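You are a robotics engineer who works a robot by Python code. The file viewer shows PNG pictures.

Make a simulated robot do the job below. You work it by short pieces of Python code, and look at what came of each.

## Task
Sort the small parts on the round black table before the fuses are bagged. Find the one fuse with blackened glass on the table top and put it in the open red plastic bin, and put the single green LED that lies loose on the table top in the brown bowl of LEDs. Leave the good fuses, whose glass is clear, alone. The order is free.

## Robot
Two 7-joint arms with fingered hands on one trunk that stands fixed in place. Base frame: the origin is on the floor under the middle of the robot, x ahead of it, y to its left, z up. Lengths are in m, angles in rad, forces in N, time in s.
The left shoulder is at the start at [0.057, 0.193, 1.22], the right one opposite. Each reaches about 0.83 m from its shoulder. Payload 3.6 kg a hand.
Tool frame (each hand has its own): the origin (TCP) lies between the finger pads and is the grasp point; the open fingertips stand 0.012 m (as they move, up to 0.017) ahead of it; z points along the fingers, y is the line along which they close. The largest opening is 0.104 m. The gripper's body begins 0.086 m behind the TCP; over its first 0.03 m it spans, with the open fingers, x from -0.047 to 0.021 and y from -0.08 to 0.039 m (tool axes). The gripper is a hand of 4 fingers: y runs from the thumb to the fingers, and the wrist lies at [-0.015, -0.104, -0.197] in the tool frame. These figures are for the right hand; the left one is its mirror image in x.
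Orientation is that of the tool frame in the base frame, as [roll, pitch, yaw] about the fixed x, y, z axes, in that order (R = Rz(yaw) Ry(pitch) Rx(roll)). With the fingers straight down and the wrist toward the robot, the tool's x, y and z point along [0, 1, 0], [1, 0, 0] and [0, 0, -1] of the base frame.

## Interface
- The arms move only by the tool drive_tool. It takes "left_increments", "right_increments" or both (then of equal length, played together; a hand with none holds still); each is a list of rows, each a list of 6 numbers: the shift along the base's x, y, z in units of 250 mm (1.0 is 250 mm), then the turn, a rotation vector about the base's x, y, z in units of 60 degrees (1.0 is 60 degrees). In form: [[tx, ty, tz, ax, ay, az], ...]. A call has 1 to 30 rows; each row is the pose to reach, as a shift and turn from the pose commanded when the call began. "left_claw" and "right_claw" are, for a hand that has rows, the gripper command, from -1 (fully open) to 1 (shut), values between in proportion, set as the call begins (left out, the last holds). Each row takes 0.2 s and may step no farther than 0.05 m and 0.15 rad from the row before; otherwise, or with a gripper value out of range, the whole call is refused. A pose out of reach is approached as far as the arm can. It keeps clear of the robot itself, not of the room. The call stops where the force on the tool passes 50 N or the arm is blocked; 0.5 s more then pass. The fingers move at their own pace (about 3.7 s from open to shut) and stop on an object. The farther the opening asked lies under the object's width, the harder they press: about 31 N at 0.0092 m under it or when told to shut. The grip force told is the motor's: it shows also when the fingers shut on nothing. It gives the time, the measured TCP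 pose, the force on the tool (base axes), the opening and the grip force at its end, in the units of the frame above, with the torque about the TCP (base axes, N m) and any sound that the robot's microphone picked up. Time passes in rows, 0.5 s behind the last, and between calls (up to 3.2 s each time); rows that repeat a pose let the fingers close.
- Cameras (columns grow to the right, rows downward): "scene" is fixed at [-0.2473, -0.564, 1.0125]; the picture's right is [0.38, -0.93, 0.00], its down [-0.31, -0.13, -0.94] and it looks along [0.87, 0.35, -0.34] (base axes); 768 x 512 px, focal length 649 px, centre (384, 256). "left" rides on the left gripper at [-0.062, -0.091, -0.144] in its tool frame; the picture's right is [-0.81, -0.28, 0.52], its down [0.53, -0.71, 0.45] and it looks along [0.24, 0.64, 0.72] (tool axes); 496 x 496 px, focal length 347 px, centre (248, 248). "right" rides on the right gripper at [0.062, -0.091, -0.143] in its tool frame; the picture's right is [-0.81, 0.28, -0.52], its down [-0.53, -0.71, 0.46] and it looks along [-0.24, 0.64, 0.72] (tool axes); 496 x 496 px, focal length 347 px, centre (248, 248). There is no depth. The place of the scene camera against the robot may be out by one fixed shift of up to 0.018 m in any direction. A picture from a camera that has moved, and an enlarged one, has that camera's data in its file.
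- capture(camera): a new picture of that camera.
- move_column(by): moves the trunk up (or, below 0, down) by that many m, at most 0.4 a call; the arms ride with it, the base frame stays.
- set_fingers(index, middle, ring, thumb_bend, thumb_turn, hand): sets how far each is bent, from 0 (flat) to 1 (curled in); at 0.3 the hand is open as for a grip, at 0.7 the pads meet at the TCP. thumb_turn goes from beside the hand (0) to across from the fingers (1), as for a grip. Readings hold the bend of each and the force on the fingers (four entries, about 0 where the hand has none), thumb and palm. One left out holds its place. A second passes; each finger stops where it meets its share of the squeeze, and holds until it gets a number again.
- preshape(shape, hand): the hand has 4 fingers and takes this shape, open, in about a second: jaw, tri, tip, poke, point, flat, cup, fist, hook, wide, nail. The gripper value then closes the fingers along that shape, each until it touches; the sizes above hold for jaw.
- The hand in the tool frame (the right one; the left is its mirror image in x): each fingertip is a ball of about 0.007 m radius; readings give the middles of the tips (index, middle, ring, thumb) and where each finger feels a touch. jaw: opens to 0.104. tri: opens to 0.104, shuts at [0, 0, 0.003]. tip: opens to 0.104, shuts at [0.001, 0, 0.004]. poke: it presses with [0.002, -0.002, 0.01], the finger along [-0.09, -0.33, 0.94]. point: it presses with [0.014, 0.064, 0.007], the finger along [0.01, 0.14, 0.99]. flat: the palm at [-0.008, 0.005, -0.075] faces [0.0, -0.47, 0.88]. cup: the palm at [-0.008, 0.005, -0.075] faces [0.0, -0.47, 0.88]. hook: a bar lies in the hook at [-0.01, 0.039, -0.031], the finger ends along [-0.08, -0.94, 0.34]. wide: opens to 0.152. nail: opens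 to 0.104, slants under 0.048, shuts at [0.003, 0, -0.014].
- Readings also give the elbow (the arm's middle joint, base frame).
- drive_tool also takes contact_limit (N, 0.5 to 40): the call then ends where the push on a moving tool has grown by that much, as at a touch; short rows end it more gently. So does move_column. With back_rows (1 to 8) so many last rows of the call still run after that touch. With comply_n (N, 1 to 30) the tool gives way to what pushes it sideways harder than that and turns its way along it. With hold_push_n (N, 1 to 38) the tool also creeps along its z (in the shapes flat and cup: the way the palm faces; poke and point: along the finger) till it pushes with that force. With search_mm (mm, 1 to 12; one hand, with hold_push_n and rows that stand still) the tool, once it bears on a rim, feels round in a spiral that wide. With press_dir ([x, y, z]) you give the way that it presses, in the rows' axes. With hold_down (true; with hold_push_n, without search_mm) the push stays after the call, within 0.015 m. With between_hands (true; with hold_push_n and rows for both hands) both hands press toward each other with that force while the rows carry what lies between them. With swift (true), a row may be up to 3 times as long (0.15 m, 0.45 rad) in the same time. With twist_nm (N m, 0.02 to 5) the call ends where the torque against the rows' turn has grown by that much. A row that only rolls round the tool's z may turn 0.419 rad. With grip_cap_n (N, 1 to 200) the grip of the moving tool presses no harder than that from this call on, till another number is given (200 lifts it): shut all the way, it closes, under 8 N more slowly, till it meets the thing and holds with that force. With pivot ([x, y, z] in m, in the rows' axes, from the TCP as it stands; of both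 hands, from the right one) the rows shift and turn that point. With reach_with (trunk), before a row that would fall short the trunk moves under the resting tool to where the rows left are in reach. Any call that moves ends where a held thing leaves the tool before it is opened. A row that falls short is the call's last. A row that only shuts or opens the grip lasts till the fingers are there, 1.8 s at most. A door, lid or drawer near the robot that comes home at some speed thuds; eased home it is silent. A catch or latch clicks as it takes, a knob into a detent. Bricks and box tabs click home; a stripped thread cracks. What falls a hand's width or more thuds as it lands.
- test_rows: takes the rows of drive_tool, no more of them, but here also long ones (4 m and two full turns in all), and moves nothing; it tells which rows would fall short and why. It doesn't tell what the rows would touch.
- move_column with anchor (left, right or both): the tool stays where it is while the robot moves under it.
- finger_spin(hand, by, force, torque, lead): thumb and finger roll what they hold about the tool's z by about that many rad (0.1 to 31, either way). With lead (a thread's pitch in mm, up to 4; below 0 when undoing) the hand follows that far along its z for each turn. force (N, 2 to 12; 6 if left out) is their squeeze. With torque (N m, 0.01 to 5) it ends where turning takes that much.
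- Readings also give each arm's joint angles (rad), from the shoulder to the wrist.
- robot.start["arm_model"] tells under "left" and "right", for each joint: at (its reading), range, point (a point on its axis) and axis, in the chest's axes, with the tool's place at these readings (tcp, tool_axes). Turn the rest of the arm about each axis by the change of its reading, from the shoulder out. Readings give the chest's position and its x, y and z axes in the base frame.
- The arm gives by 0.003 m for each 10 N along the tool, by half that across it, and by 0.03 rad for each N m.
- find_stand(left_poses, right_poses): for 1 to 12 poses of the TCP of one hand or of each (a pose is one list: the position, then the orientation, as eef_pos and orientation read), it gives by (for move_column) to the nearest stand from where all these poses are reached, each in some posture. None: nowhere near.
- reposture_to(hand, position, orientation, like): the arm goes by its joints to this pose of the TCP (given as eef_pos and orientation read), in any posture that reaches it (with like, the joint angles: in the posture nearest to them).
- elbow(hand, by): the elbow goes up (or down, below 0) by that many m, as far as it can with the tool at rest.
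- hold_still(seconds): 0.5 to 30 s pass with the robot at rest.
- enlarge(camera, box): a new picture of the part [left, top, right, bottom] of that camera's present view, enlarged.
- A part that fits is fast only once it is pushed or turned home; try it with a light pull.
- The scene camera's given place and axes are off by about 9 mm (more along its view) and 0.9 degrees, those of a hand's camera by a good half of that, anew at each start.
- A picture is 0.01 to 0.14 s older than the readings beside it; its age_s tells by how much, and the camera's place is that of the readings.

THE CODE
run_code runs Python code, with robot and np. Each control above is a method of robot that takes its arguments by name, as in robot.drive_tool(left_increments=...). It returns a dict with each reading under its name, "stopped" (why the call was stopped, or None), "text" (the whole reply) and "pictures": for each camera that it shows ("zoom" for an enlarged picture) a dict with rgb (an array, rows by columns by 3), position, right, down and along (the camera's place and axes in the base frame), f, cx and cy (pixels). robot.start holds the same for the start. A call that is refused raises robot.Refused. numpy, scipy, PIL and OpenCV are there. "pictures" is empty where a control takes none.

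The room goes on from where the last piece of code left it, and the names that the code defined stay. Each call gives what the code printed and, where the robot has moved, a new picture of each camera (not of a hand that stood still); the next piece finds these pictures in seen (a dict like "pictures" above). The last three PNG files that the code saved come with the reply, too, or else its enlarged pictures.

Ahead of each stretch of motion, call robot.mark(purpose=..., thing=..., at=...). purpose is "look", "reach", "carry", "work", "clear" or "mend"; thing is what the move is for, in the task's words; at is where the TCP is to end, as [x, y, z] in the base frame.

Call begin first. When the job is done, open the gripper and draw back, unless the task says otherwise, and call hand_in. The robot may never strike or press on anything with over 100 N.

Request:
begin()

```text
The code runs in /workdir/runs/start0.
time_s: 0.0
left_eef_pos: [0.5793, -0.0657, 0.9312]
left_orientation: [-3.141, 0.001, 1.57]
left_force: [0.1, 0.0, 0.5]
left_torque: [0.0, 0.01, 0.01]
left_grip_width: 0.1037
left_finger_force: 0.1
left_shape: jaw
left_bend: [0.3, 0.3, 0.3, 0.3, 0.97]
left_finger forces: [0.0, 0.1, 0.0, 0.0, 0.1, 0.0]
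left_fingertips: [[-0.0058, 0.0586, 0.0026], [0.0103, 0.0593, 0.0044], [0.0279, 0.0604, 0.0003], [0.0009, -0.0587, 0.0016]]
left_joint angles: [1.379, 0.061, -1.037, 1.433, 0.312, -1.555, 1.002]
left_elbow: [0.3262, 0.1878, 1.0569]
right_eef_pos: [0.3187, -0.3419, 0.928]
right_orientation: [3.14, 0.002, 1.571]
right_force: [-0.8, 1.4, 0.1]
right_torque: [-0.03, -0.02, 0.03]
right_grip_width: 0.1035
right_finger_force: 0.1
right_shape: jaw
right_bend: [0.3, 0.3, 0.3, 0.3, 0.97]
right_finger forces: [0.0, 0.0, 0.0, 0.0, 0.0, 0.0]
right_fingertips: [[0.0058, 0.0578, 0.0032], [-0.0112, 0.0591, 0.0043], [-0.028, 0.0592, -0.0001], [-0.0003, -0.059, 0.002]]
right_joint angles: [-0.386, 0.892, 0.658, 2.499, 0.831, -1.197, 0.435]
right_elbow: [-0.0582, -0.4502, 1.075]
trunk travel left (down, up): [-0.45, 0.086]
chest position: [0.0389, 0.0002, 1.2284]
chest axes: [[0.9189, -0.0004, -0.3945], [0.0004, 1.0, 0.0], [0.3945, -0.0002, 0.9189]]
at 0 s; pictures: scene, right, left
```

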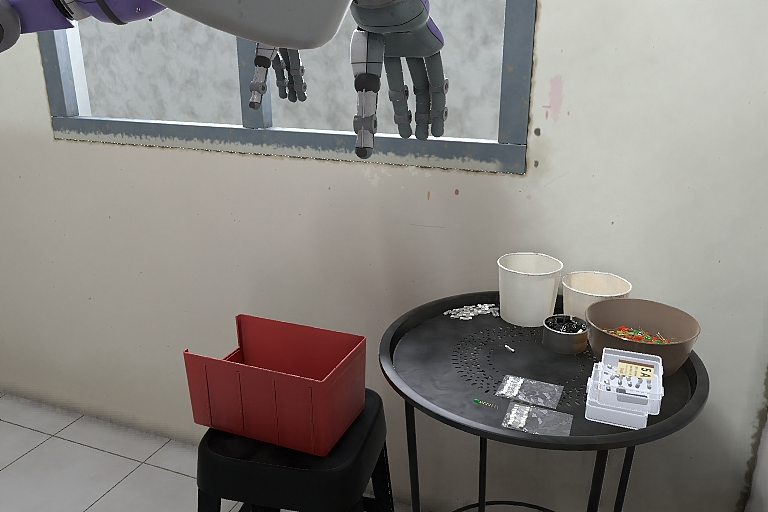

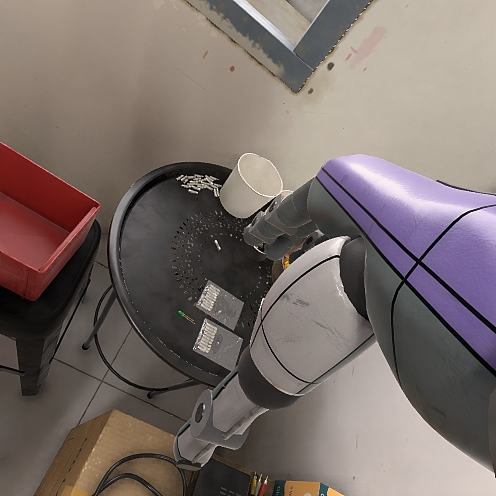

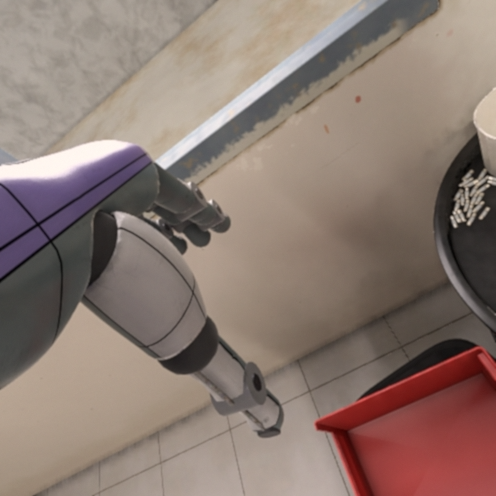

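```python
from PIL import Image
import json
print(robot.start.keys())
for k,p in robot.start['pictures'].items():
    print(k,{a:(b if a!='rgb' else b.shape) for a,b in p.items()})
print(robot.start['arm_model'])
z1=robot.enlarge(camera='scene',box=[430,280,558,365])
z2=robot.enlarge(camera='scene',box=[455,360,583,445])
z3=robot.enlarge(camera='scene',box=[370,230,720,463])
print(z1['text'])
for k,p in z1['pictures'].items():
    print(k,{a:(b if a!='rgb' else b.shape) for a,b in p.items()})
```

```text
dict_keys(['stopped', 'text', 'time_s', 'left_eef_pos', 'left_orientation', 'left_force', 'left_torque', 'left_grip_width', 'left_finger_force', 'left_shape', 'left_bend', 'left_finger forces', 'left_fingertips', 'left_joint angles', 'left_elbow', 'right_eef_pos', 'right_orientation', 'right_force', 'right_torque', 'right_grip_width', 'right_finger_force', 'right_shape', 'right_bend', 'right_finger forces', 'right_fingertips', 'right_joint angles', 'right_elbow', 'trunk travel left (down, up)', 'chest position', 'chest axes', 'pictures', 'arm_model'])
scene {'position': array([-0.2473, -0.564 ,  1.0125]), 'right': array([ 0.3754, -0.9269,  0.    ]), 'down': array([-0.3108, -0.1259, -0.9421]), 'along': array([ 0.8732,  0.3536, -0.3353]), 'f': 649.0, 'cx': 384.0, 'cy': 256.0, 'age_s': 0.022, 'rgb': (512, 768, 3)}
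right {'position': array([ 0.2276, -0.278 ,  1.0721]), 'right': array([ 0.2747, -0.8096,  0.5187]), 'down': array([-0.7124, -0.5336, -0.4558]), 'along': array([ 0.6458, -0.2443, -0.7233]), 'f': 347.2, 'cx': 248.0, 'cy': 248.0, 'age_s': 0.046, 'rgb': (496, 496, 3)}
left {'position': array([ 0.4884, -0.1293,  1.0747]), 'right': array([-0.2768, -0.8095, -0.5178]), 'down': array([-0.7132,  0.5342, -0.4538]), 'along': array([ 0.644 ,  0.2437, -0.7252]), 'f': 347.2, 'cx': 248.0, 'cy': 248.0, 'age_s': 0.017, 'rgb': (496, 496, 3)}
{'left': {'at': [1.37916, 0.06144, -1.03585, 1.43379, 0.31206, -1.55544, 1.00182], 'range': [[-1.15192, 2.96706], [-0.40143, 2.56563], [-2.56563, 2.56563], [0.03491, 2.51327], [-2.86234, 2.86234], [-2.00713, 2.00713], [-3.00197, 3.00197]], 'point': [[0.02, 0.1246, 0.0], [0.02, 0.1926, 0.0], [0.1117, 0.1984, -0.0178], [0.3301, 0.1867, -0.045], [0.3837, 0.1143, -0.0101], [0.4388, -0.0506, 0.08], [0.4865, -0.0506, 0.0527]], 'axis': [[0.0, -1.0, 0.0], [0.1904, 0.0, 0.9817], [-0.9799, -0.0614, 0.19], [-0.133, -0.5088, -0.8505], [-0.2814, 0.8422, -0.4598], [-0.4183, -0.5389, -0.7311], [-0.8678, -0.0005, 0.4969]], 'slides': [False, False, False, False, False, False, False], 'tcp': [0.6125, -0.0655, -0.0601], 'tool_axes': [[-0.0005, 1.0, 0.0001], [0.9191, 0.0004, 0.394], [0.394, 0.0003, -0.9191]]}, 'right': {'at': [-0.38502, 0.89151, 0.65886, 2.49879, 0.83147, -1.1973, 0.43389], 'range': [[-1.15192, 2.96706], [-0.40143, 2.56563], [-2.56563, 2.56563], [0.03491, 2.51327], [-2.86234, 2.86234], [-2.00713, 2.00713], [-3.00197, 3.00197]], 'point': [[0.02, -0.1246, 0.0], [0.02, -0.1926, 0.0], [-0.0021, -0.2654, -0.0545], [-0.027, -0.4466, -0.1774], [0.0579, -0.433, -0.1333], [0.2019, -0.3562, -0.0251], [0.2497, -0.3562, -0.0523]], 'axis': [[0.0, -1.0, 0.0], [-0.9268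, 0.0, 0.3756], [-0.2359, -0.7781, -0.5822], [-0.3363, -0.4967, 0.8001], [0.7354, 0.3923, 0.5526], [0.2082, -0.9068, 0.3667], [0.8688, -0.0008, -0.4952]], 'slides': [False, False, False, False, False, False, False], 'tcp': [0.3759, -0.3414, -0.1649], 'tool_axes': [[0.0001, 1.0, -0.0015], [0.9183, 0.0005, 0.3958], [0.3958, -0.0014, -0.9183]]}}
6.00 times; it has an f, cx and cy of its own
zoom {'position': array([-0.2473, -0.564 ,  1.0125]), 'right': array([ 0.3754, -0.9269,  0.    ]), 'down': array([-0.3108, -0.1259, -0.9421]), 'along': array([ 0.8732,  0.3536, -0.3353]), 'f': 3893.8, 'cx': -276.0, 'cy': -143.0, 'age_s': 0.022, 'rgb': (512, 768, 3)}
at 0 s; pictures: 002_zoom.png, 003_zoom.png, 004_zoom.png
```

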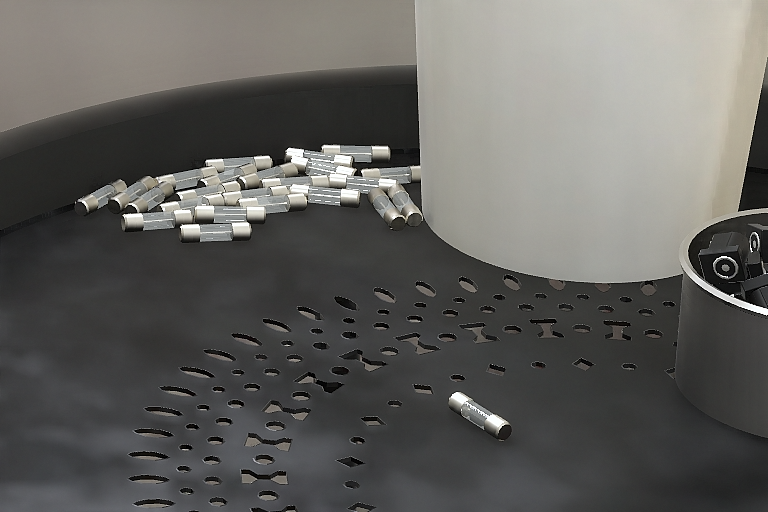

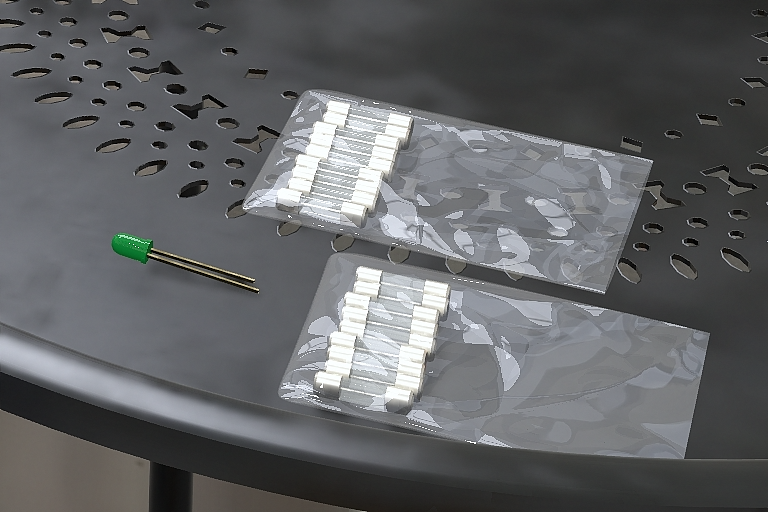

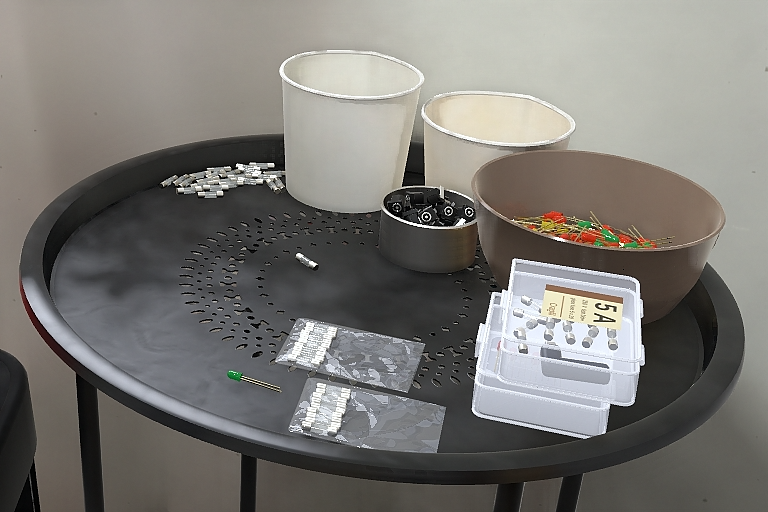

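```python
z4=robot.enlarge(camera='right',box=[176,204,258,286])
z5=robot.enlarge(camera='right',box=[160,145,242,227])
z6=robot.enlarge(camera='left',box=[414,155,496,237])
```

```text
at 0 s; pictures: 005_zoom.png, 006_zoom.png, 007_zoom.png
```

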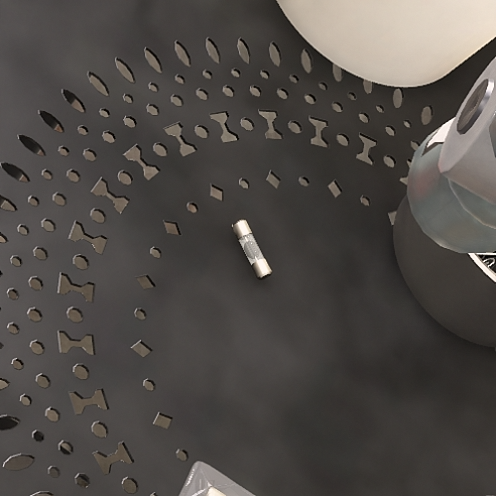

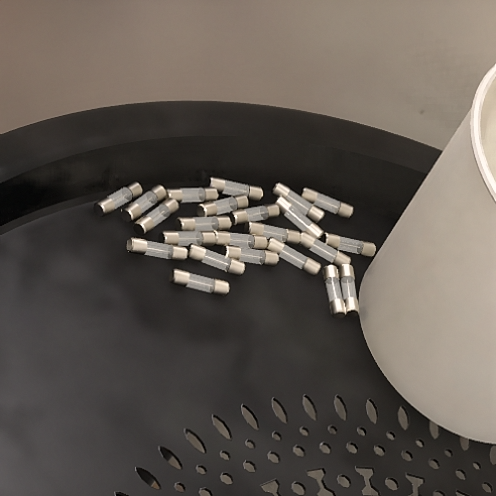

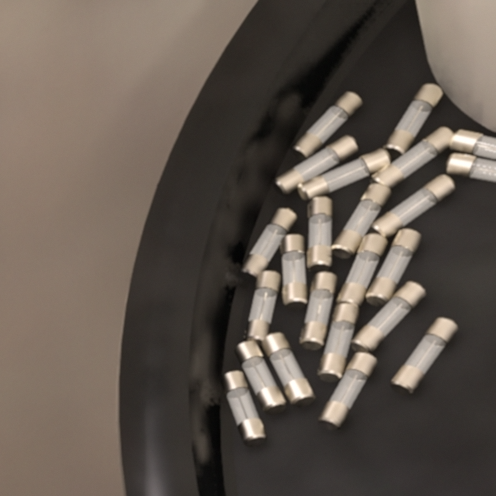

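```python
def up(z,box,name,s=6):
    rgb=z['pictures']['zoom']['rgb'] if 'pictures' in z else z['rgb']
    im=Image.fromarray(rgb).crop(box); im=im.resize((im.width*s,im.height*s),Image.LANCZOS); im.save(name); return im
a=up(z1,(430,370,530,460),'a.png',7)
b=up(z4,(205,205,295,295),'b.png',7)
z7=robot.enlarge(camera='right',box=[95,145,345,395])
Image.fromarray(z7['pictures']['zoom']['rgb']).resize((992,992),Image.LANCZOS).save('c.png')
```

```text
at 0 s; pictures: a.png, b.png, c.png
```

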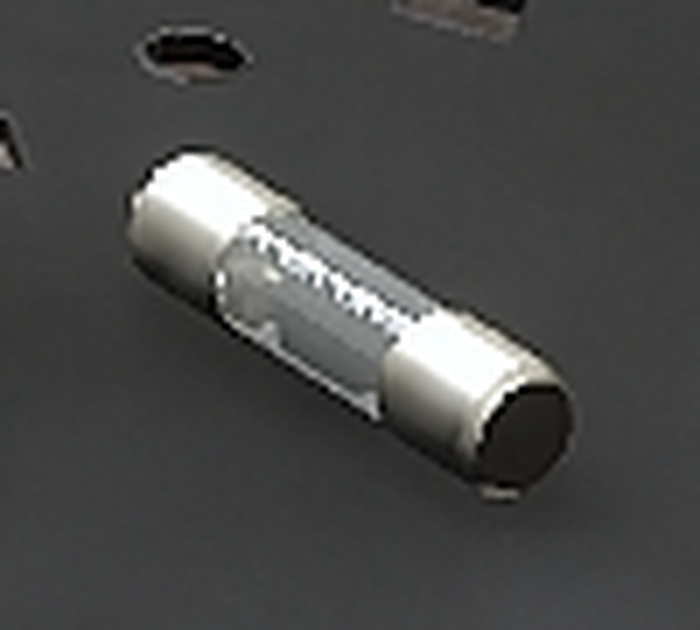

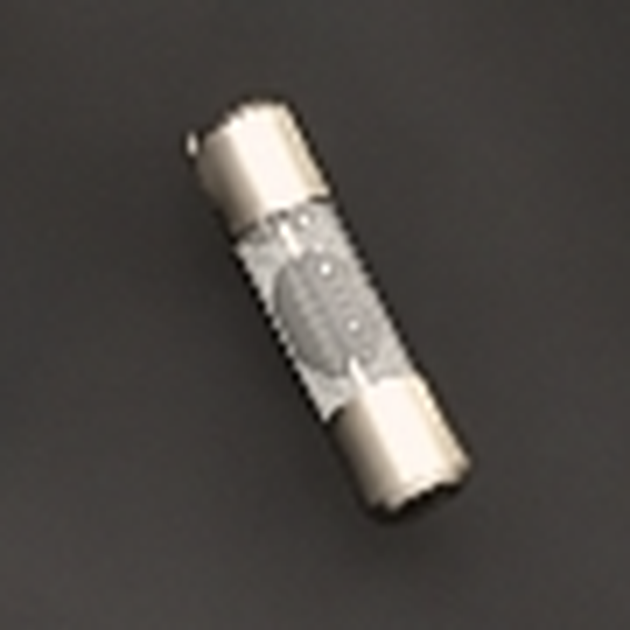

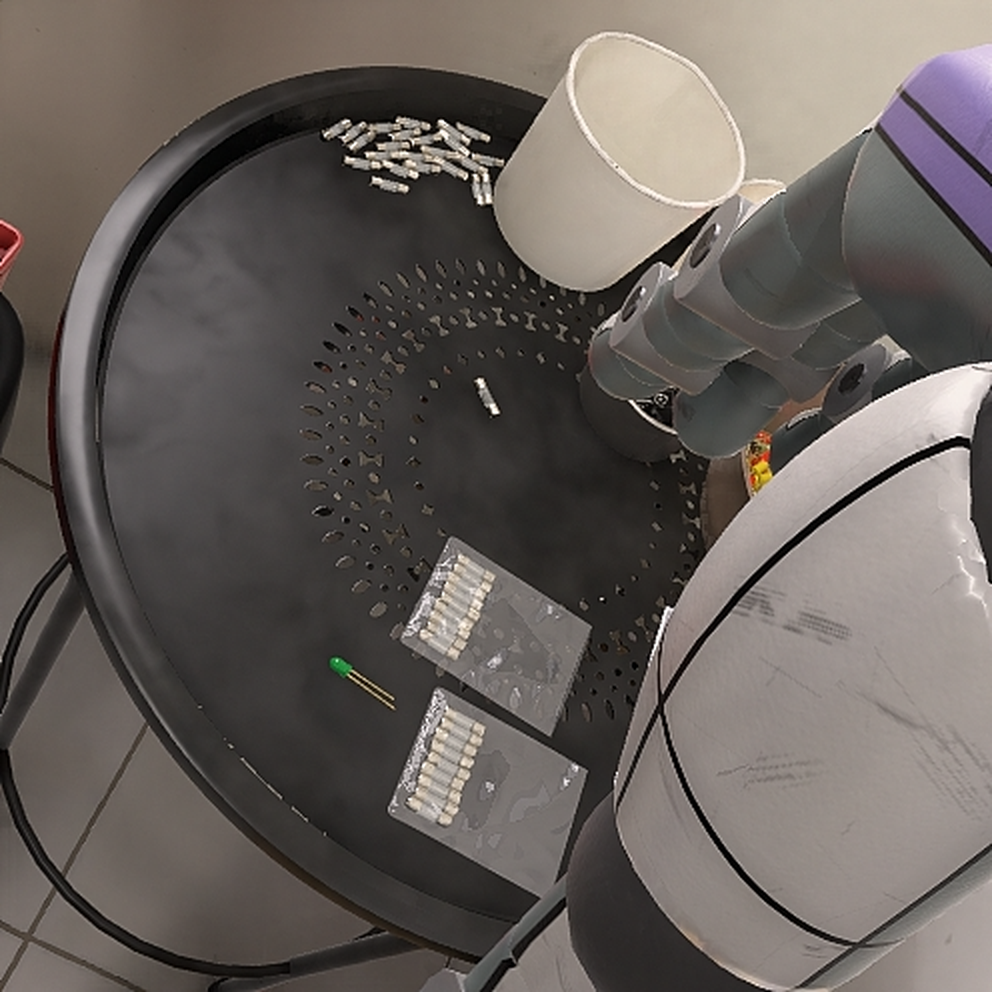

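```python
from scipy.spatial.transform import Rotation as Rot
def P(z): 
    return z['pictures']['zoom'] if 'pictures' in z else z
def ray(z,u,v):
    p=P(z); d=p['along']+p['right']*(u-p['cx'])/p['f']+p['down']*(v-p['cy'])/p['f']
    return np.array(p['position']), d/np.linalg.norm(d)
def tri(*obs):
    A=np.zeros((3,3));b=np.zeros(3);rs=[ray(*o) for o in obs]
    for o,d in rs:
        M=np.eye(3)-np.outer(d,d);A+=M;b+=M@o
    X=np.linalg.solve(A,b)
    return X.round(4),[round(float(np.linalg.norm(np.cross(X-o,d))),4) for o,d in rs]
def onz(z,u,v,h):
    o,d=ray(z,u,v); return o+d*(h-o[2])/d[2]
def proj(z,X):
    p=P(z); d=np.array(X)-p['position']; w=d@p['along']
    return np.array([p['cx']+p['f']*(d@p['right'])/w,p['cy']+p['f']*(d@p['down'])/w])
S0=robot.start['pictures']['scene'];R0=robot.start['pictures']['right'];L0=robot.start['pictures']['left']
print('fuse',tri((z1,480,416),(z4,252,248.5)))
print('pile',tri((z1,215,232),(z5,201,282)),tri((z1,215,232),(z6,425,355)),tri((z5,201,282),(z6,425,355)))
print('led',tri((z2,131,246),(z7,170,333)))
z8=robot.enlarge(camera='right',box=[160,280,242,362])
z9=robot.enlarge(camera='scene',box=[170,300,410,460])
z10=robot.enlarge(camera='right',box=[0,130,180,310])
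```

```text
fuse (array([ 0.6775, -0.4015,  0.5274]), [0.0035, 0.0035])
pile (array([ 0.7701, -0.3038,  0.5233]), [0.004, 0.004]) (array([ 0.7611, -0.3137,  0.5333]), [0.0046, 0.0046]) (array([ 0.7511, -0.3057,  0.5473]), [0.0083, 0.0083])
led (array([ 0.5023, -0.3921,  0.5332]), [0.0036, 0.0036])
at 0 s; pictures: 009_zoom.png, 010_zoom.png, 011_zoom.png
```

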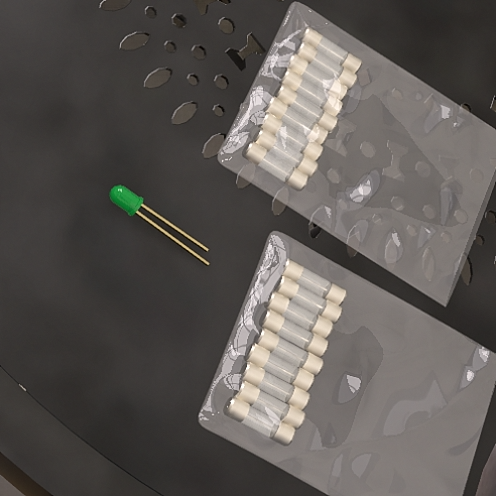

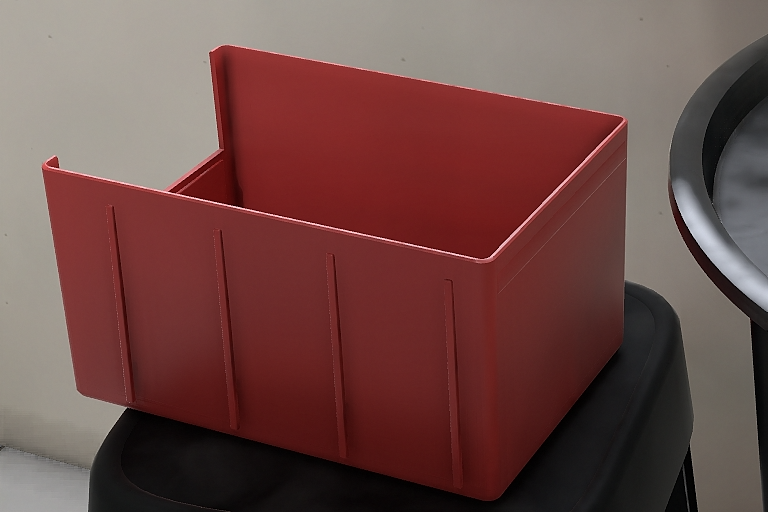

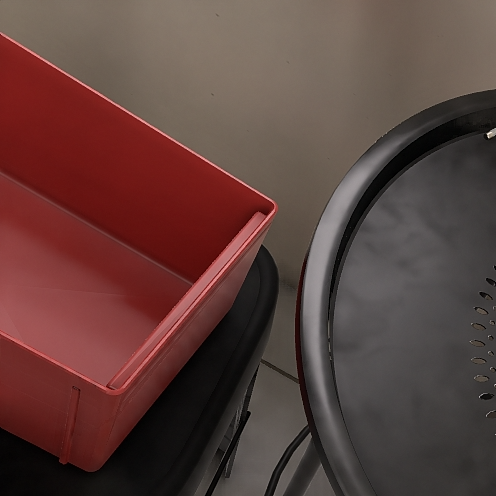

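```python
print('bin far right',tri((z9,626,119),(z10,276,205)))
print('bin near right',tri((z9,488,262),(z10,113,393)))
print('bin near right bottom',tri((z9,490,499),(z10,92,471)))
print('bin far left', tri((z9,218,46),(L0,318,424)))
for h in (0.57,0.58):
    print([onz(z9,*uv,h).round(3) for uv in [(626,119),(488,262),(45,163),(218,46)]])
H=0.528
for nm,z,a,b in [('fuse R',z4,(239,222),(264,275)),('fuse S',z1,(454,400),(505,432)),('led R',z8,(113,189),(208,257)),('led S',z2,(113,242),(257,286))]:
    A=onz(z,*a,H);B=onz(z,*b,H);print(nm,A.round(4),B.round(4),np.linalg.norm(A-B).round(4),np.degrees(np.arctan2(*(A-B)[[1,0]])))
# bowl rim, cups from z3
def circ(z,pts,hs):
    for h in hs:
        Q=np.array([onz(z,u,v,h)[:2] for u,v in pts])
        A=np.c_[2*Q,np.ones(len(Q))];s=np.linalg.lstsq(A,(Q**2).sum(1),rcond=None)[0]
        r=np.sqrt(s[2]+s[0]**2+s[1]**2)
        print(h,s[:2].round(3),r.round(3),np.std(np.linalg.norm(Q-s[:2],axis=1)).round(4))
print('bowl');circ(z3,[(472,186),(500,157),(560,150),(640,163),(700,188),(725,222),(690,246),(620,250),(540,235),(490,210)],[0.58,0.59,0.6,0.61])
print('tin');circ(z3,[(381,205),(400,188),(440,187),(476,208),(455,226),(410,225)],[0.56,0.57])
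print('tin base',onz(z3,430,273,0.525))
print('cup');circ(z3,[(280,70),(310,53),(360,51),(410,65),(424,82),(390,96),(340,97),(295,85)],[0.62,0.63,0.64])
print('cup base',onz(z3,345,213,0.525))
print('table rim');circ(z3,[(21,270),(60,195),(170,147),(280,134),(745,335),(700,420),(560,470),(400,468),(200,425),(70,350)],[0.55,0.56])
print('box',[onz(z3,*uv,0.525).round(3) for uv in [(473,415),(605,438)]])
zb=robot.enlarge(camera='scene',box=[560,280,720,387])
```

```text
bin far right (array([ 0.5992, -0.1833,  0.5442]), [0.0061, 0.0061])
bin near right (array([ 0.4427, -0.1858,  0.5501]), [0.0071, 0.0071])
bin near right bottom (array([ 0.4437, -0.1824,  0.4272]), [0.0066, 0.0066])
bin far left (array([0.6011, 0.048 , 0.5443]), [0.0016, 0.0016])
[array([ 0.557, -0.208,  0.57 ]), array([ 0.417, -0.208,  0.57 ]), array([0.419, 0.017, 0.57 ]), array([0.554, 0.016, 0.57 ])]
[array([ 0.539, -0.217,  0.58 ]), array([ 0.402, -0.216,  0.58 ]), array([0.404, 0.003, 0.58 ]), array([0.536, 0.003, 0.58 ])]
fuse R [ 0.6809 -0.3903  0.528 ] [ 0.6673 -0.4059  0.528 ] 0.0207 48.97068458963635
fuse S [ 0.6873 -0.3955  0.528 ] [ 0.6745 -0.4117  0.528 ] 0.0207 51.6078009973938
led R [ 0.5034 -0.3856  0.528 ] [ 0.4996 -0.4191  0.528 ] 0.0338 83.6103810746007
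led S [ 0.5144 -0.3884  0.528 ] [ 0.5088 -0.423   0.528 ] 0.035 80.85969413274489
bowl
0.58 [ 0.755 -0.59 ] 0.083 0.0007
0.59 [ 0.732 -0.589] 0.081 0.0007
0.6 [ 0.709 -0.589] 0.08 0.0007
0.61 [ 0.686 -0.588] 0.078 0.0007
tin
0.56 [ 0.739 -0.479] 0.035 0.0016
0.57 [ 0.717 -0.481] 0.035 0.0016
tin base [ 0.70274252 -0.4878783   0.525     ]
cup
0.62 [ 0.836 -0.401] 0.056 0.001
0.63 [ 0.808 -0.405] 0.054 0.001
0.64 [ 0.781 -0.409] 0.053 0.001
cup base [ 0.7784364  -0.41353609  0.525     ]
table rim
0.55 [ 0.65 -0.45] 0.236 0.0017
0.56 [ 0.631 -0.452] 0.23 0.0016
box [array([ 0.53 , -0.535,  0.525]), array([ 0.535, -0.609,  0.525])]
at 0 s; pictures: 012_zoom.png
```

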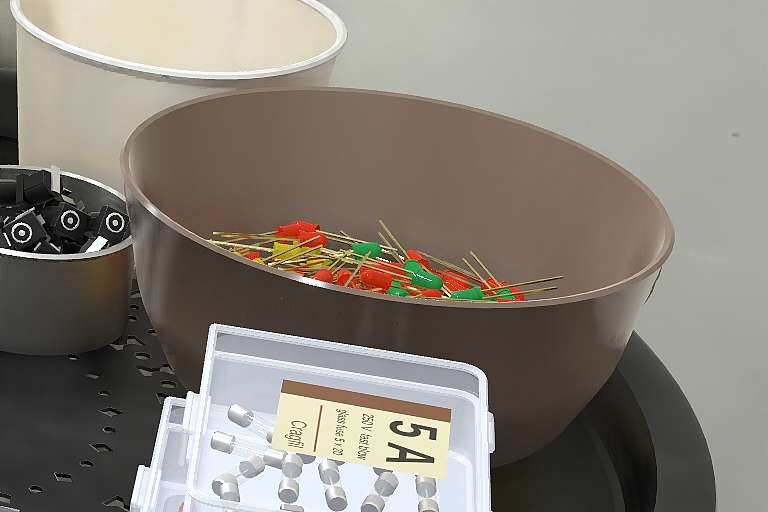

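```python
def pose(x,y,z,yaw): return [x,y,z,np.pi,0,np.radians(yaw)]
ps={'fuse':pose(0.675,-0.399,0.512,50),'led':pose(0.503,-0.39,0.512,83),'bowl':pose(0.71,-0.585,0.57,65),'bin50':pose(0.52,-0.09,0.43,50),'bin20':pose(0.52,-0.09,0.43,20),'bin140':pose(0.53,-0.06,0.43,140),'bin90':pose(0.53,-0.07,0.43,90)}
for k,p in ps.items():
    r=robot.find_stand(right_poses=[p]);print(k,r['text'])
r=robot.find_stand(right_poses=[ps[k] for k in ['fuse','led','bowl','bin50']]);print(r)
r=robot.find_stand(right_poses=[ps[k] for k in ['fuse','led','bowl','bin140']]);print(r)
r=robot.find_stand(right_poses=[ps[k] for k in ['fuse','led','bowl','bin50']],left_poses=[pose(0.5793,-0.0657,0.9312,90)]*4);print(r)
```

```text
fuse by: -0.4
led by: -0.2
bowl by: None
bin50 by: None
bin20 by: None
bin140 by: -0.2
bin90 by: -0.3
{'stopped': None, 'text': 'by: None', 'by': None, 'pictures': {}}
{'stopped': None, 'text': 'by: None', 'by': None, 'pictures': {}}
{'stopped': None, 'text': 'by: None', 'by': None, 'pictures': {}}
at 0 s; pictures: scene
```

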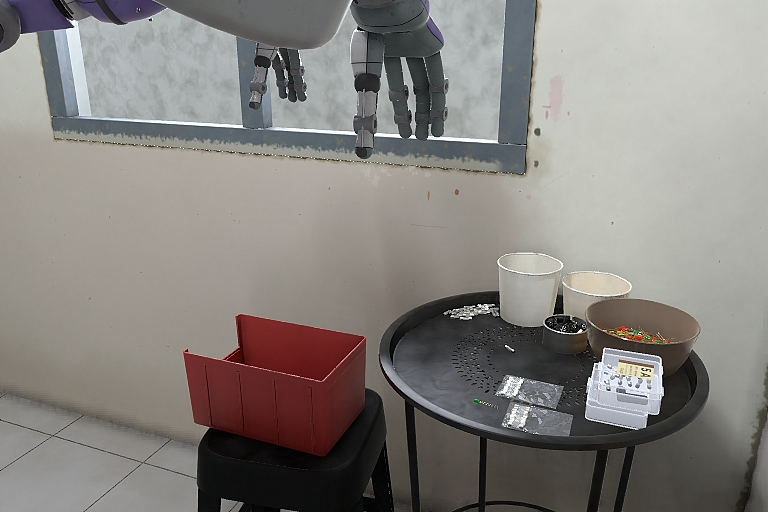

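```python
from scipy.optimize import least_squares
AM=robot.start['arm_model']
def fk(hand,q,cp,ca,full=False):
    m=AM[hand];R=np.eye(3);t=np.zeros(3);pts=[]
    for i in range(7):
        a=np.array(m['axis'][i]);a/=np.linalg.norm(a);p=np.array(m['point'][i])
        pts.append(R@p+t)
        Ri=Rot.from_rotvec(a*(q[i]-m['at'][i])).as_matrix()
        t=R@(p-Ri@p)+t;R=R@Ri
    C=np.array(ca).T
    X=C@(R@np.array(m['tcp'])+t)+cp; T=C@R@np.array(m['tool_axes']).T
    if full: return X,T,[C@p+cp for p in pts]
    return X,T
st=robot.start
cp0=np.array(st['chest position']);ca0=st['chest axes']
print(fk('right',st['right_joint angles'],cp0,ca0,True))
def ik(hand,X,T,q0,cp,ca):
    rg=np.array(AM[hand]['range']);q0=np.clip(q0,rg[:,0]+.021,rg[:,1]-.021)
    def f(q):
        x,t=fk(hand,q,cp,ca);return np.r_[x-X,0.2*Rot.from_matrix(t@T.T).as_rotvec(),0.002*(q-q0)]
    s=least_squares(f,q0,bounds=(rg[:,0]+.02,rg[:,1]-.02));return s.x,np.linalg.norm(s.fun[:6])
def Rm(yaw,tilt=0,tdir=0):
    # fingers lean by tilt deg toward compass direction tdir
    R=Rot.from_euler('xyz',[np.pi,0,np.radians(yaw)])
    d=np.radians(tdir);ax=np.array([np.sin(d),-np.cos(d),0])
    return (Rot.from_rotvec(ax*np.radians(tilt))*R).as_matrix()
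def pz(X,T): return list(map(float,X))+list(map(float,Rot.from_matrix(T).as_euler('xyz')))
print(Rm(90,20,0)[:,2])
for nm,X,T in [('fuse',[.675,-.399,.512],Rm(50)),('fuse up',[.675,-.399,.60],Rm(50)),('fuse far',[.69,-.405,.505],Rm(50)),('led',[.503,-.39,.512],Rm(83)),
   ('bowl0',[.69,-.58,.57],Rm(60)),('bowl10',[.71,-.585,.57],Rm(60,10,-30)),('bowl20',[.71,-.585,.57],Rm(60,20,-30)),('bowl30',[.71,-.585,.57],Rm(60,30,-30)),
   ('bin90',[.53,-.08,.44],Rm(90)),('bin120',[.53,-.07,.44],Rm(120)),('bin140',[.53,-.06,.44],Rm(140)),('bin70',[.53,-.09,.44],Rm(70))]:
    q,e=ik('right',np.array(X),T,st['right_joint angles'],cp0+[0,0,-.4],ca0)
    print(nm,robot.find_stand(right_poses=[pz(X,T)])['by'],q.round(2),round(e,4))
```

```text
(array([ 0.31885135, -0.34107282,  0.92823538]), array([[-1.00182944e-04,  9.99970135e-01,  3.43175333e-04],
       [ 1.00000073e+00,  5.21948227e-05, -9.83405183e-04],
       [-1.02647120e-03,  3.43775621e-04, -9.99970406e-01]]), [array([ 0.05722816, -0.124408  ,  1.22051   ]), array([ 0.05720096, -0.192408  ,  1.22051   ]), array([ 0.01534876, -0.26521706,  1.17921447]), array([-0.0561264 , -0.44643042,  1.07621528]), array([ 0.03928946, -0.43278662,  1.08309887]), array([ 0.21432238, -0.35590827,  1.12544864]), array([ 0.24746765, -0.35590477,  1.08156136])])
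[ 3.42020143e-01  2.77555756e-17 -9.39692621e-01]
fuse -0.4 [-1.13  2.47  1.02  0.95  1.24 -0.85  1.27] 0.0001
fuse up -0.4 [-0.98  2.41  1.09  1.04  1.27 -1.01  1.18] 0.0001
fuse far -0.4 [-1.13  2.55  0.9   0.81  1.41 -0.76  1.2 ] 0.0026
led -0.2 [-0.81  1.82  0.79  1.84  0.93 -0.66  1.01] 0.0
bowl0 -0.4 [-1.13  2.53  0.26  0.28  2.84 -0.6   0.  ] 0.0283
bowl10 -0.4 [-1.13  2.54  0.23  0.34  2.84 -0.38  0.04] 0.0226
bowl20 -0.4 [-1.13  2.55  0.09  0.42  0.03  0.18  2.98] 0.0055
bowl30 -0.4 [-1.13  2.39  0.6   0.64  0.4  -0.18  2.09] 0.0007
bin90 -0.3 [ 0.72  0.08 -0.39  1.78 -0.06 -1.45  0.4 ] 0.0001
bin120 -0.2 [ 0.78  0.2  -0.38  1.73  0.4  -1.35 -0.07] 0.0
bin140 -0.2 [ 0.86  0.22 -0.38  1.61  0.66 -1.36 -0.44] 0.0001
bin70 None [ 0.72 -0.01 -0.39  1.75 -0.31 -1.55  0.68] 0.0001
at 0 s; pictures: scene
```

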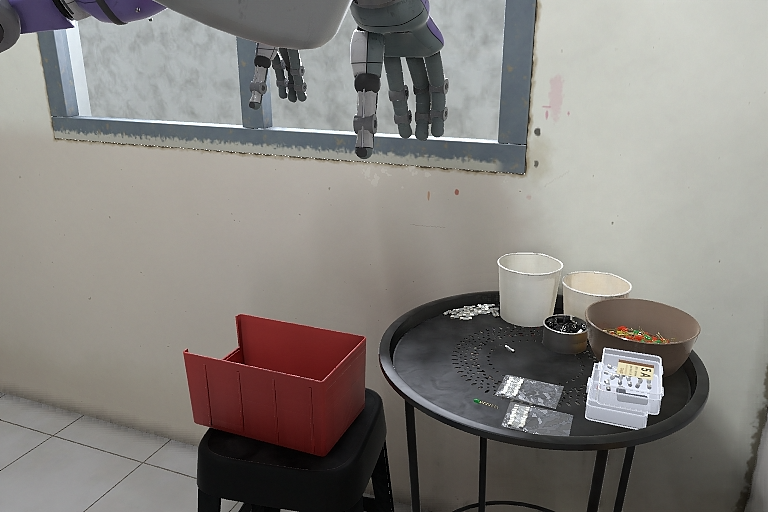

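```python
last=robot.start
def cur(hand='right',r=None):
    r=r or last
    return np.array(r[hand+'_eef_pos']),Rot.from_euler('xyz',r[hand+'_orientation']).as_matrix()
def torow(X,T,X0,T0):
    return list(map(float,np.r_[(np.array(X)-X0)/0.25,Rot.from_matrix(T@T0.T).as_rotvec()/np.radians(60)]))
def ease(n): 
    s=np.arange(1,n+1)/n; return 0.5-0.5*np.cos(np.pi*s)
def line(X,T,n,hand='right',frm=None):
    X0,T0=frm or cur(hand); T=T0 if T is None else T
    full=np.array(torow(X,T,X0,T0)); return [list(map(float,full*s)) for s in ease(n)]
def show(r,keys=('eef_pos','orientation','force','torque','grip_width','finger_force','shape','bend','finger forces','fingertips','joint angles','elbow')):
    global last; last=r
    print('t',r['time_s'],'stopped',r['stopped'])
    for k in keys: print(' ',k,r['right_'+k])
    print('  left',r['left_eef_pos'],'chest',r['chest position'],r['chest axes'][0],r['trunk travel left (down, up)'])
    for k in r:
        if k not in robot.start: print('  ',k,r[k])
rr=line([0.50,-0.39,1.01],Rm(83),12); ll=line([0.53,0.22,1.0],None,12,'left')
print(robot.test_rows(right_increments=rr,left_increments=ll)['text'])
print(robot.find_stand(right_poses=[pz([.5,-.39,.61],Rm(83)),pz([.503,-.39,.512],Rm(83)),pz([.675,-.399,.512],Rm(50)),pz([.71,-.585,.57],Rm(60,15,-30)),pz([.53,-.07,.44],Rm(130))],left_poses=[pose(.53,.22,.6,90)]*5)['text'])
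```

```text
every row is in reach
left fingertips at the last pose, as now bent (base frame): [[0.587, 0.214, 0.997], [0.588, 0.231, 0.996], [0.589, 0.248, 1.0], [0.47, 0.22, 0.998]]
right fingertips at the last pose, as now bent (base frame): [[0.559, -0.391, 1.007], [0.558, -0.408, 1.006], [0.556, -0.424, 1.01], [0.442, -0.382, 1.008]]
by: None
at 0 s; pictures: scene
```

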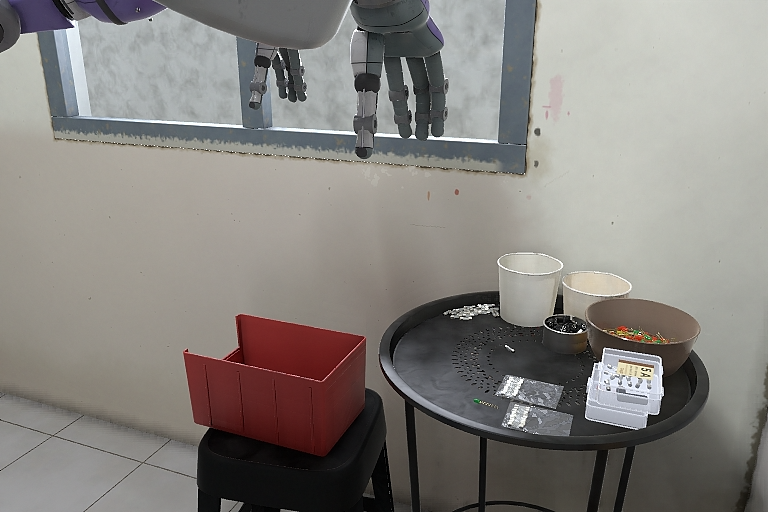

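```python
F=pz([.675,-.399,.512],Rm(50))
for nm,p in [('led up',pz([.5,-.39,.61],Rm(83))),('led',pz([.503,-.39,.512],Rm(83))),('bowl',pz([.71,-.585,.57],Rm(60,15,-30))),('bowl25',pz([.71,-.585,.57],Rm(60,25,-30))),
  ('bin130',pz([.53,-.07,.44],Rm(130))),('bin150',pz([.53,-.07,.44],Rm(150))),('bin180',pz([.53,-.07,.44],Rm(179))),('bin90',pz([.53,-.07,.44],Rm(90))),('bin90t',pz([.55,-.1,.44],Rm(90,15,0))),('bin130 up',pz([.53,-.07,.6],Rm(130))),('bin160 up',pz([.53,-.07,.6],Rm(160)))]:
    print(nm,robot.find_stand(right_poses=[p])['by'],robot.find_stand(right_poses=[F,p])['by'])
for lp in [pose(.53,.22,.6,90),pose(.58,.22,.6,90),pose(.58,.3,.6,90),pose(.58,.22,.53,90),pose(.579,-.066,.93,90)]:
    print(lp,robot.find_stand(right_poses=[F],left_poses=[lp])['by'])
```

```text
led up -0.1 -0.4
led -0.2 -0.4
bowl -0.4 -0.4
bowl25 -0.4 -0.4
bin130 -0.2 None
bin150 -0.2 None
bin180 -0.3 -0.3
bin90 -0.3 -0.3
bin90t -0.3 -0.3
bin130 up -0.4 -0.4
bin160 up -0.2 -0.4
[0.53, 0.22, 0.6, 3.141592653589793, 0, np.float64(1.5707963267948966)] -0.4
[0.58, 0.22, 0.6, 3.141592653589793, 0, np.float64(1.5707963267948966)] -0.4
[0.58, 0.3, 0.6, 3.141592653589793, 0, np.float64(1.5707963267948966)] -0.4
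[0.58, 0.22, 0.53, 3.141592653589793, 0, np.float64(1.5707963267948966)] -0.4
[0.579, -0.066, 0.93, 3.141592653589793, 0, np.float64(1.5707963267948966)] -0.4
at 0 s; pictures: scene
```

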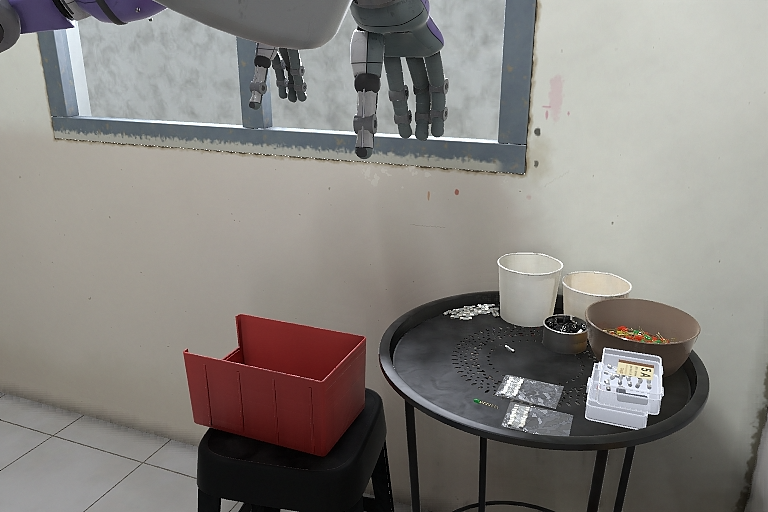

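```python
def claw(w): return float(1-2*w/0.104)
robot.mark(purpose='reach',thing='green LED',at=[0.50,-0.39,0.61])
r=robot.preshape(shape='nail',hand='right');show(r)
r=robot.drive_tool(right_increments=rr,left_increments=ll,right_claw=claw(0.017));show(r)
r=robot.move_column(by=-0.3);show(r)
print(r['text'])
```

```text
t 0.9 stopped None
  eef_pos [0.3187, -0.3419, 0.928]
  orientation [3.14, 0.002, 1.571]
  force [0.1, 0.3, 0.6]
  torque [0.0, 0.0, -0.01]
  grip_width 0.1029
  finger_force 0.0
  shape nail
  bend [0.31, 0.9, 0.92, 0.3, 0.97]
  finger forces [0.0, 0.0, 0.0, 0.0, 0.0, 0.1]
  fingertips [[0.0012, 0.0581, 0.0026], [-0.0093, -0.0026, -0.0431], [-0.0254, -0.0076, -0.0498], [-0.0003, -0.059, 0.002]]
  joint angles [-0.386, 0.89, 0.66, 2.499, 0.831, -1.197, 0.433]
  elbow [-0.0548, -0.4463, 1.0751]
  left [0.5793, -0.0654, 0.9312] chest [0.0389, 0.0002, 1.2284] [0.9189, 0.0, -0.3945] [-0.45, 0.086]
t 3.7 stopped None
  eef_pos [0.5011, -0.3891, 1.0104]
  orientation [-3.138, 0.004, 1.452]
  force [-0.1, -0.3, 0.0]
  torque [-0.01, -0.01, 0.0]
  grip_width 0.0182
  finger_force 0.1
  shape nail
  bend [0.73, 0.93, 0.95, 0.5, 1.0]
  finger forces [0.1, 0.0, 0.0, 0.0, 0.1, 0.0]
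  fingertips [[0.0027, 0.0159, -0.0138], [-0.0088, -0.0037, -0.0473], [-0.0246, -0.0067, -0.0555], [0.0017, -0.0157, -0.0145]]
  joint angles [-0.129, 1.913, 0.279, 1.916, 1.251, -0.719, 0.871]
  elbow [0.1416, -0.4846, 1.3006]
  left [0.5282, 0.2203, 1.0004] chest [0.0387, 0.0002, 1.2288] [0.9192, 0.0, -0.3938] [-0.45, 0.086]
   left joints allow a turn about the tool's z of [3.491, -2.269]
   right joints allow a turn about the tool's z of [2.793, -3.142]
t 7.9 stopped None
  eef_pos [0.5016, -0.3894, 0.7111]
  orientation [-3.141, 0.001, 1.451]
  force [0.2, 1.5, 0.2]
  torque [0.0, 0.04, 0.02]
  grip_width 0.0182
  finger_force 0.0
  shape nail
  bend [0.73, 0.93, 0.95, 0.5, 1.0]
  finger forces [0.0, 0.0, 0.0, 0.0, 0.0, 0.0]
  fingertips [[0.0027, 0.0159, -0.0138], [-0.0088, -0.0037, -0.0473], [-0.0246, -0.0067, -0.0555], [0.0017, -0.0157, -0.0145]]
  joint angles [0.494, 1.325, 0.379, 2.15, 1.066, -1.272, 0.62]
  elbow [0.134, -0.496, 0.8474]
  left [0.5288, 0.2208, 0.7007] chest [0.1094, -0.0004, 0.9298] [0.739, 0.0, -0.6737] [-0.15, 0.386]
time_s: 7.9
left_eef_pos: [0.5288, 0.2208, 0.7007]
left_orientation: [3.14, 0.001, 1.571]
left_force: [-1.2, 0.5, -0.1]
left_torque: [0.01, 0.0, 0.0]
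left_grip_width: 0.1037
left_finger_force: 0.2
left_shape: jaw
left_bend: [0.3, 0.3, 0.3, 0.3, 0.97]
left_finger forces: [0.0, 0.0, 0.0, 0.1, 0.0, 0.0]
left_fingertips: [[-0.0058, 0.0586, 0.0026], [0.0103, 0.0593, 0.0044], [0.0279, 0.0604, 0.0003], [0.0009, -0.0587, 0.0016]]
left_joint angles: [1.26, 0.794, -0.337, 2.281, 0.691, -1.759, 0.71]
left_elbow: [0.2609, 0.4105, 0.7312]
right_eef_pos: [0.5016, -0.3894, 0.7111]
right_orientation: [-3.141, 0.001, 1.451]
right_force: [0.2, 1.5, 0.2]
right_torque: [0.0, 0.04, 0.02]
right_grip_width: 0.0182
right_finger_force: 0.0
right_shape: nail
right_bend: [0.73, 0.93, 0.95, 0.5, 1.0]
right_finger forces: [0.0, 0.0, 0.0, 0.0, 0.0, 0.0]
right_fingertips: [[0.0027, 0.0159, -0.0138], [-0.0088, -0.0037, -0.0473], [-0.0246, -0.0067, -0.0555], [0.0017, -0.0157, -0.0145]]
right_joint angles: [0.494, 1.325, 0.379, 2.15, 1.066, -1.272, 0.62]
right_elbow: [0.134, -0.496, 0.8474]
trunk travel left (down, up): [-0.15, 0.386]
chest position: [0.1094, -0.0004, 0.9298]
chest axes: [[0.739, 0.0, -0.6737], [0.0, 1.0, 0.0], [0.6737, 0.0, 0.739]]
at 8 s; pictures: scene, right, left
```

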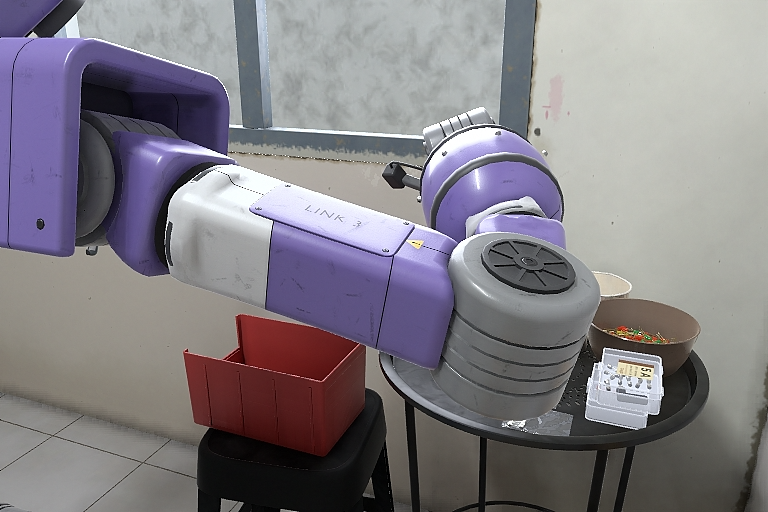

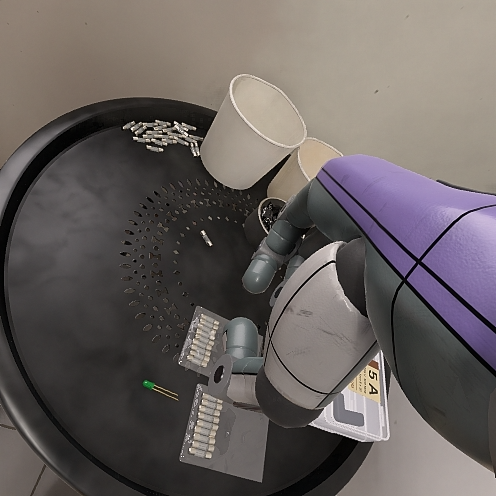

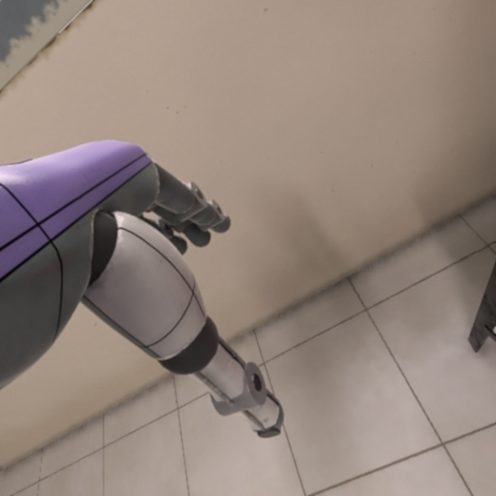

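```python
r1=last; R1=seen['right']
y1=robot.enlarge(camera='right',box=[120,350,202,432])
y2=robot.enlarge(camera='right',box=[166,197,248,279])
y3=robot.enlarge(camera='right',box=[120,100,202,182])
print(P(y1)['position'])
```

```text
[ 0.4177 -0.3148  0.8544]
at 8 s; pictures: 072_zoom.png, 073_zoom.png, 074_zoom.png
```

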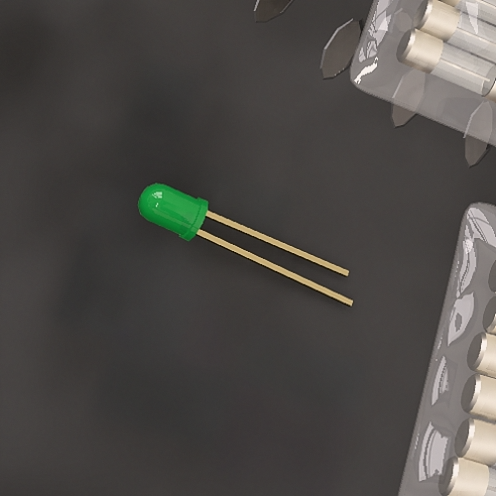

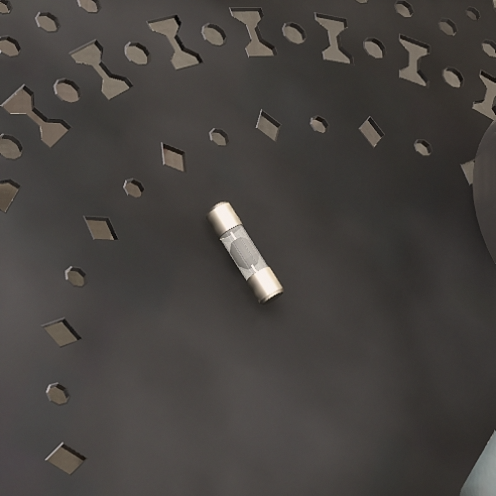

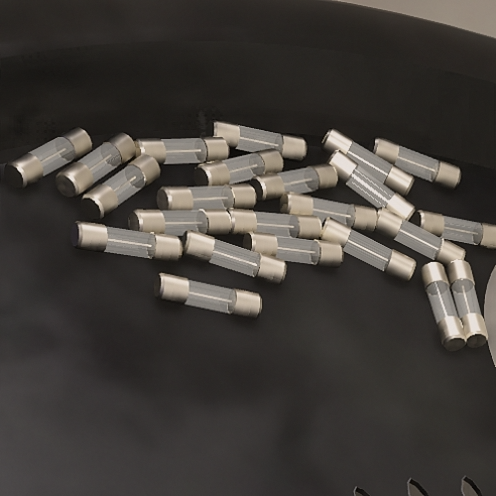

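```python
print('led head',tri((z8,126,199),(y1,172,210)))
print('lead end',tri((z8,208.5,263.5),(y1,352,303)),tri((z8,208,250),(y1,349,273)))
print('fuse',tri((z4,252,248.5),(y2,245.5,252)))
print('holes',tri((z4,273,179),(y2,267.5,125)),tri((z4,141,348),(y2,66,458)))
print('pile',tri((z5,201,282),(y3,211,296)))
```

```text
led head (array([ 0.4902, -0.3864,  0.5533]), [0.0014, 0.0014])
lead end (array([ 0.4863, -0.415 ,  0.5526]), [0.0014, 0.0014]) (array([ 0.49  , -0.4135,  0.5521]), [0.0015, 0.0015])
fuse (array([ 0.6237, -0.385 ,  0.5909]), [0.001, 0.001])
holes (array([ 0.6253, -0.3749,  0.6198]), [0.0003, 0.0003]) (array([ 0.5986, -0.3764,  0.552 ]), [0.0015, 0.0015])
pile (array([ 0.7565, -0.3006,  0.5349]), [0.0011, 0.0011])
at 8 s; pictures: none, as the robot has not moved
```

```python
r=robot.move_column(by=-0.1);show(r);r2=r
R2=robot.capture(camera='right')['pictures']['right']
c=proj(R2,[0.497,-0.389,0.54]);print(c)
def zoomat(cam,c,s=82):
    W,Hh=(768,512) if cam=='scene' else (496,496)
    sx=s if cam!='scene' else int(s*1.5)
    l=int(np.clip(c[0]-sx/2,0,W-sx));t=int(np.clip(c[1]-s/2,0,Hh-s))
    return robot.enlarge(camera=cam,box=[l,t,l+sx,t+s])
w1=zoomat('right',c+[15,12])
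w2=zoomat('right',proj(R2,[0.67,-0.397,0.535]))
w3=robot.enlarge(camera='right',box=[195,250,305,360])
```

```text
t 9.7 stopped None
  eef_pos [0.4997, -0.3891, 0.6114]
  orientation [3.14, -0.001, 1.451]
  force [0.0, -0.3, -1.0]
  torque [0.02, 0.01, 0.0]
  grip_width 0.0182
  finger_force 0.1
  shape nail
  bend [0.73, 0.93, 0.95, 0.5, 1.0]
  finger forces [0.0, 0.0, 0.0, 0.0, 0.1, 0.1]
  fingertips [[0.0027, 0.0159, -0.0138], [-0.0088, -0.0037, -0.0473], [-0.0246, -0.0067, -0.0555], [0.0017, -0.0157, -0.0145]]
  joint angles [0.508, 1.169, 0.567, 2.248, 1.054, -1.426, 0.539]
  elbow [0.1406, -0.4871, 0.6996]
  left [0.5294, 0.2198, 0.6031] chest [0.1394, 0.0004, 0.8237] [0.6798, 0.0, -0.7334] [-0.05, 0.486]
[192.34388773 352.58539198]
at 10 s; pictures: scene, right, left, 077_zoom.png, 078_zoom.png, 079_zoom.png
```

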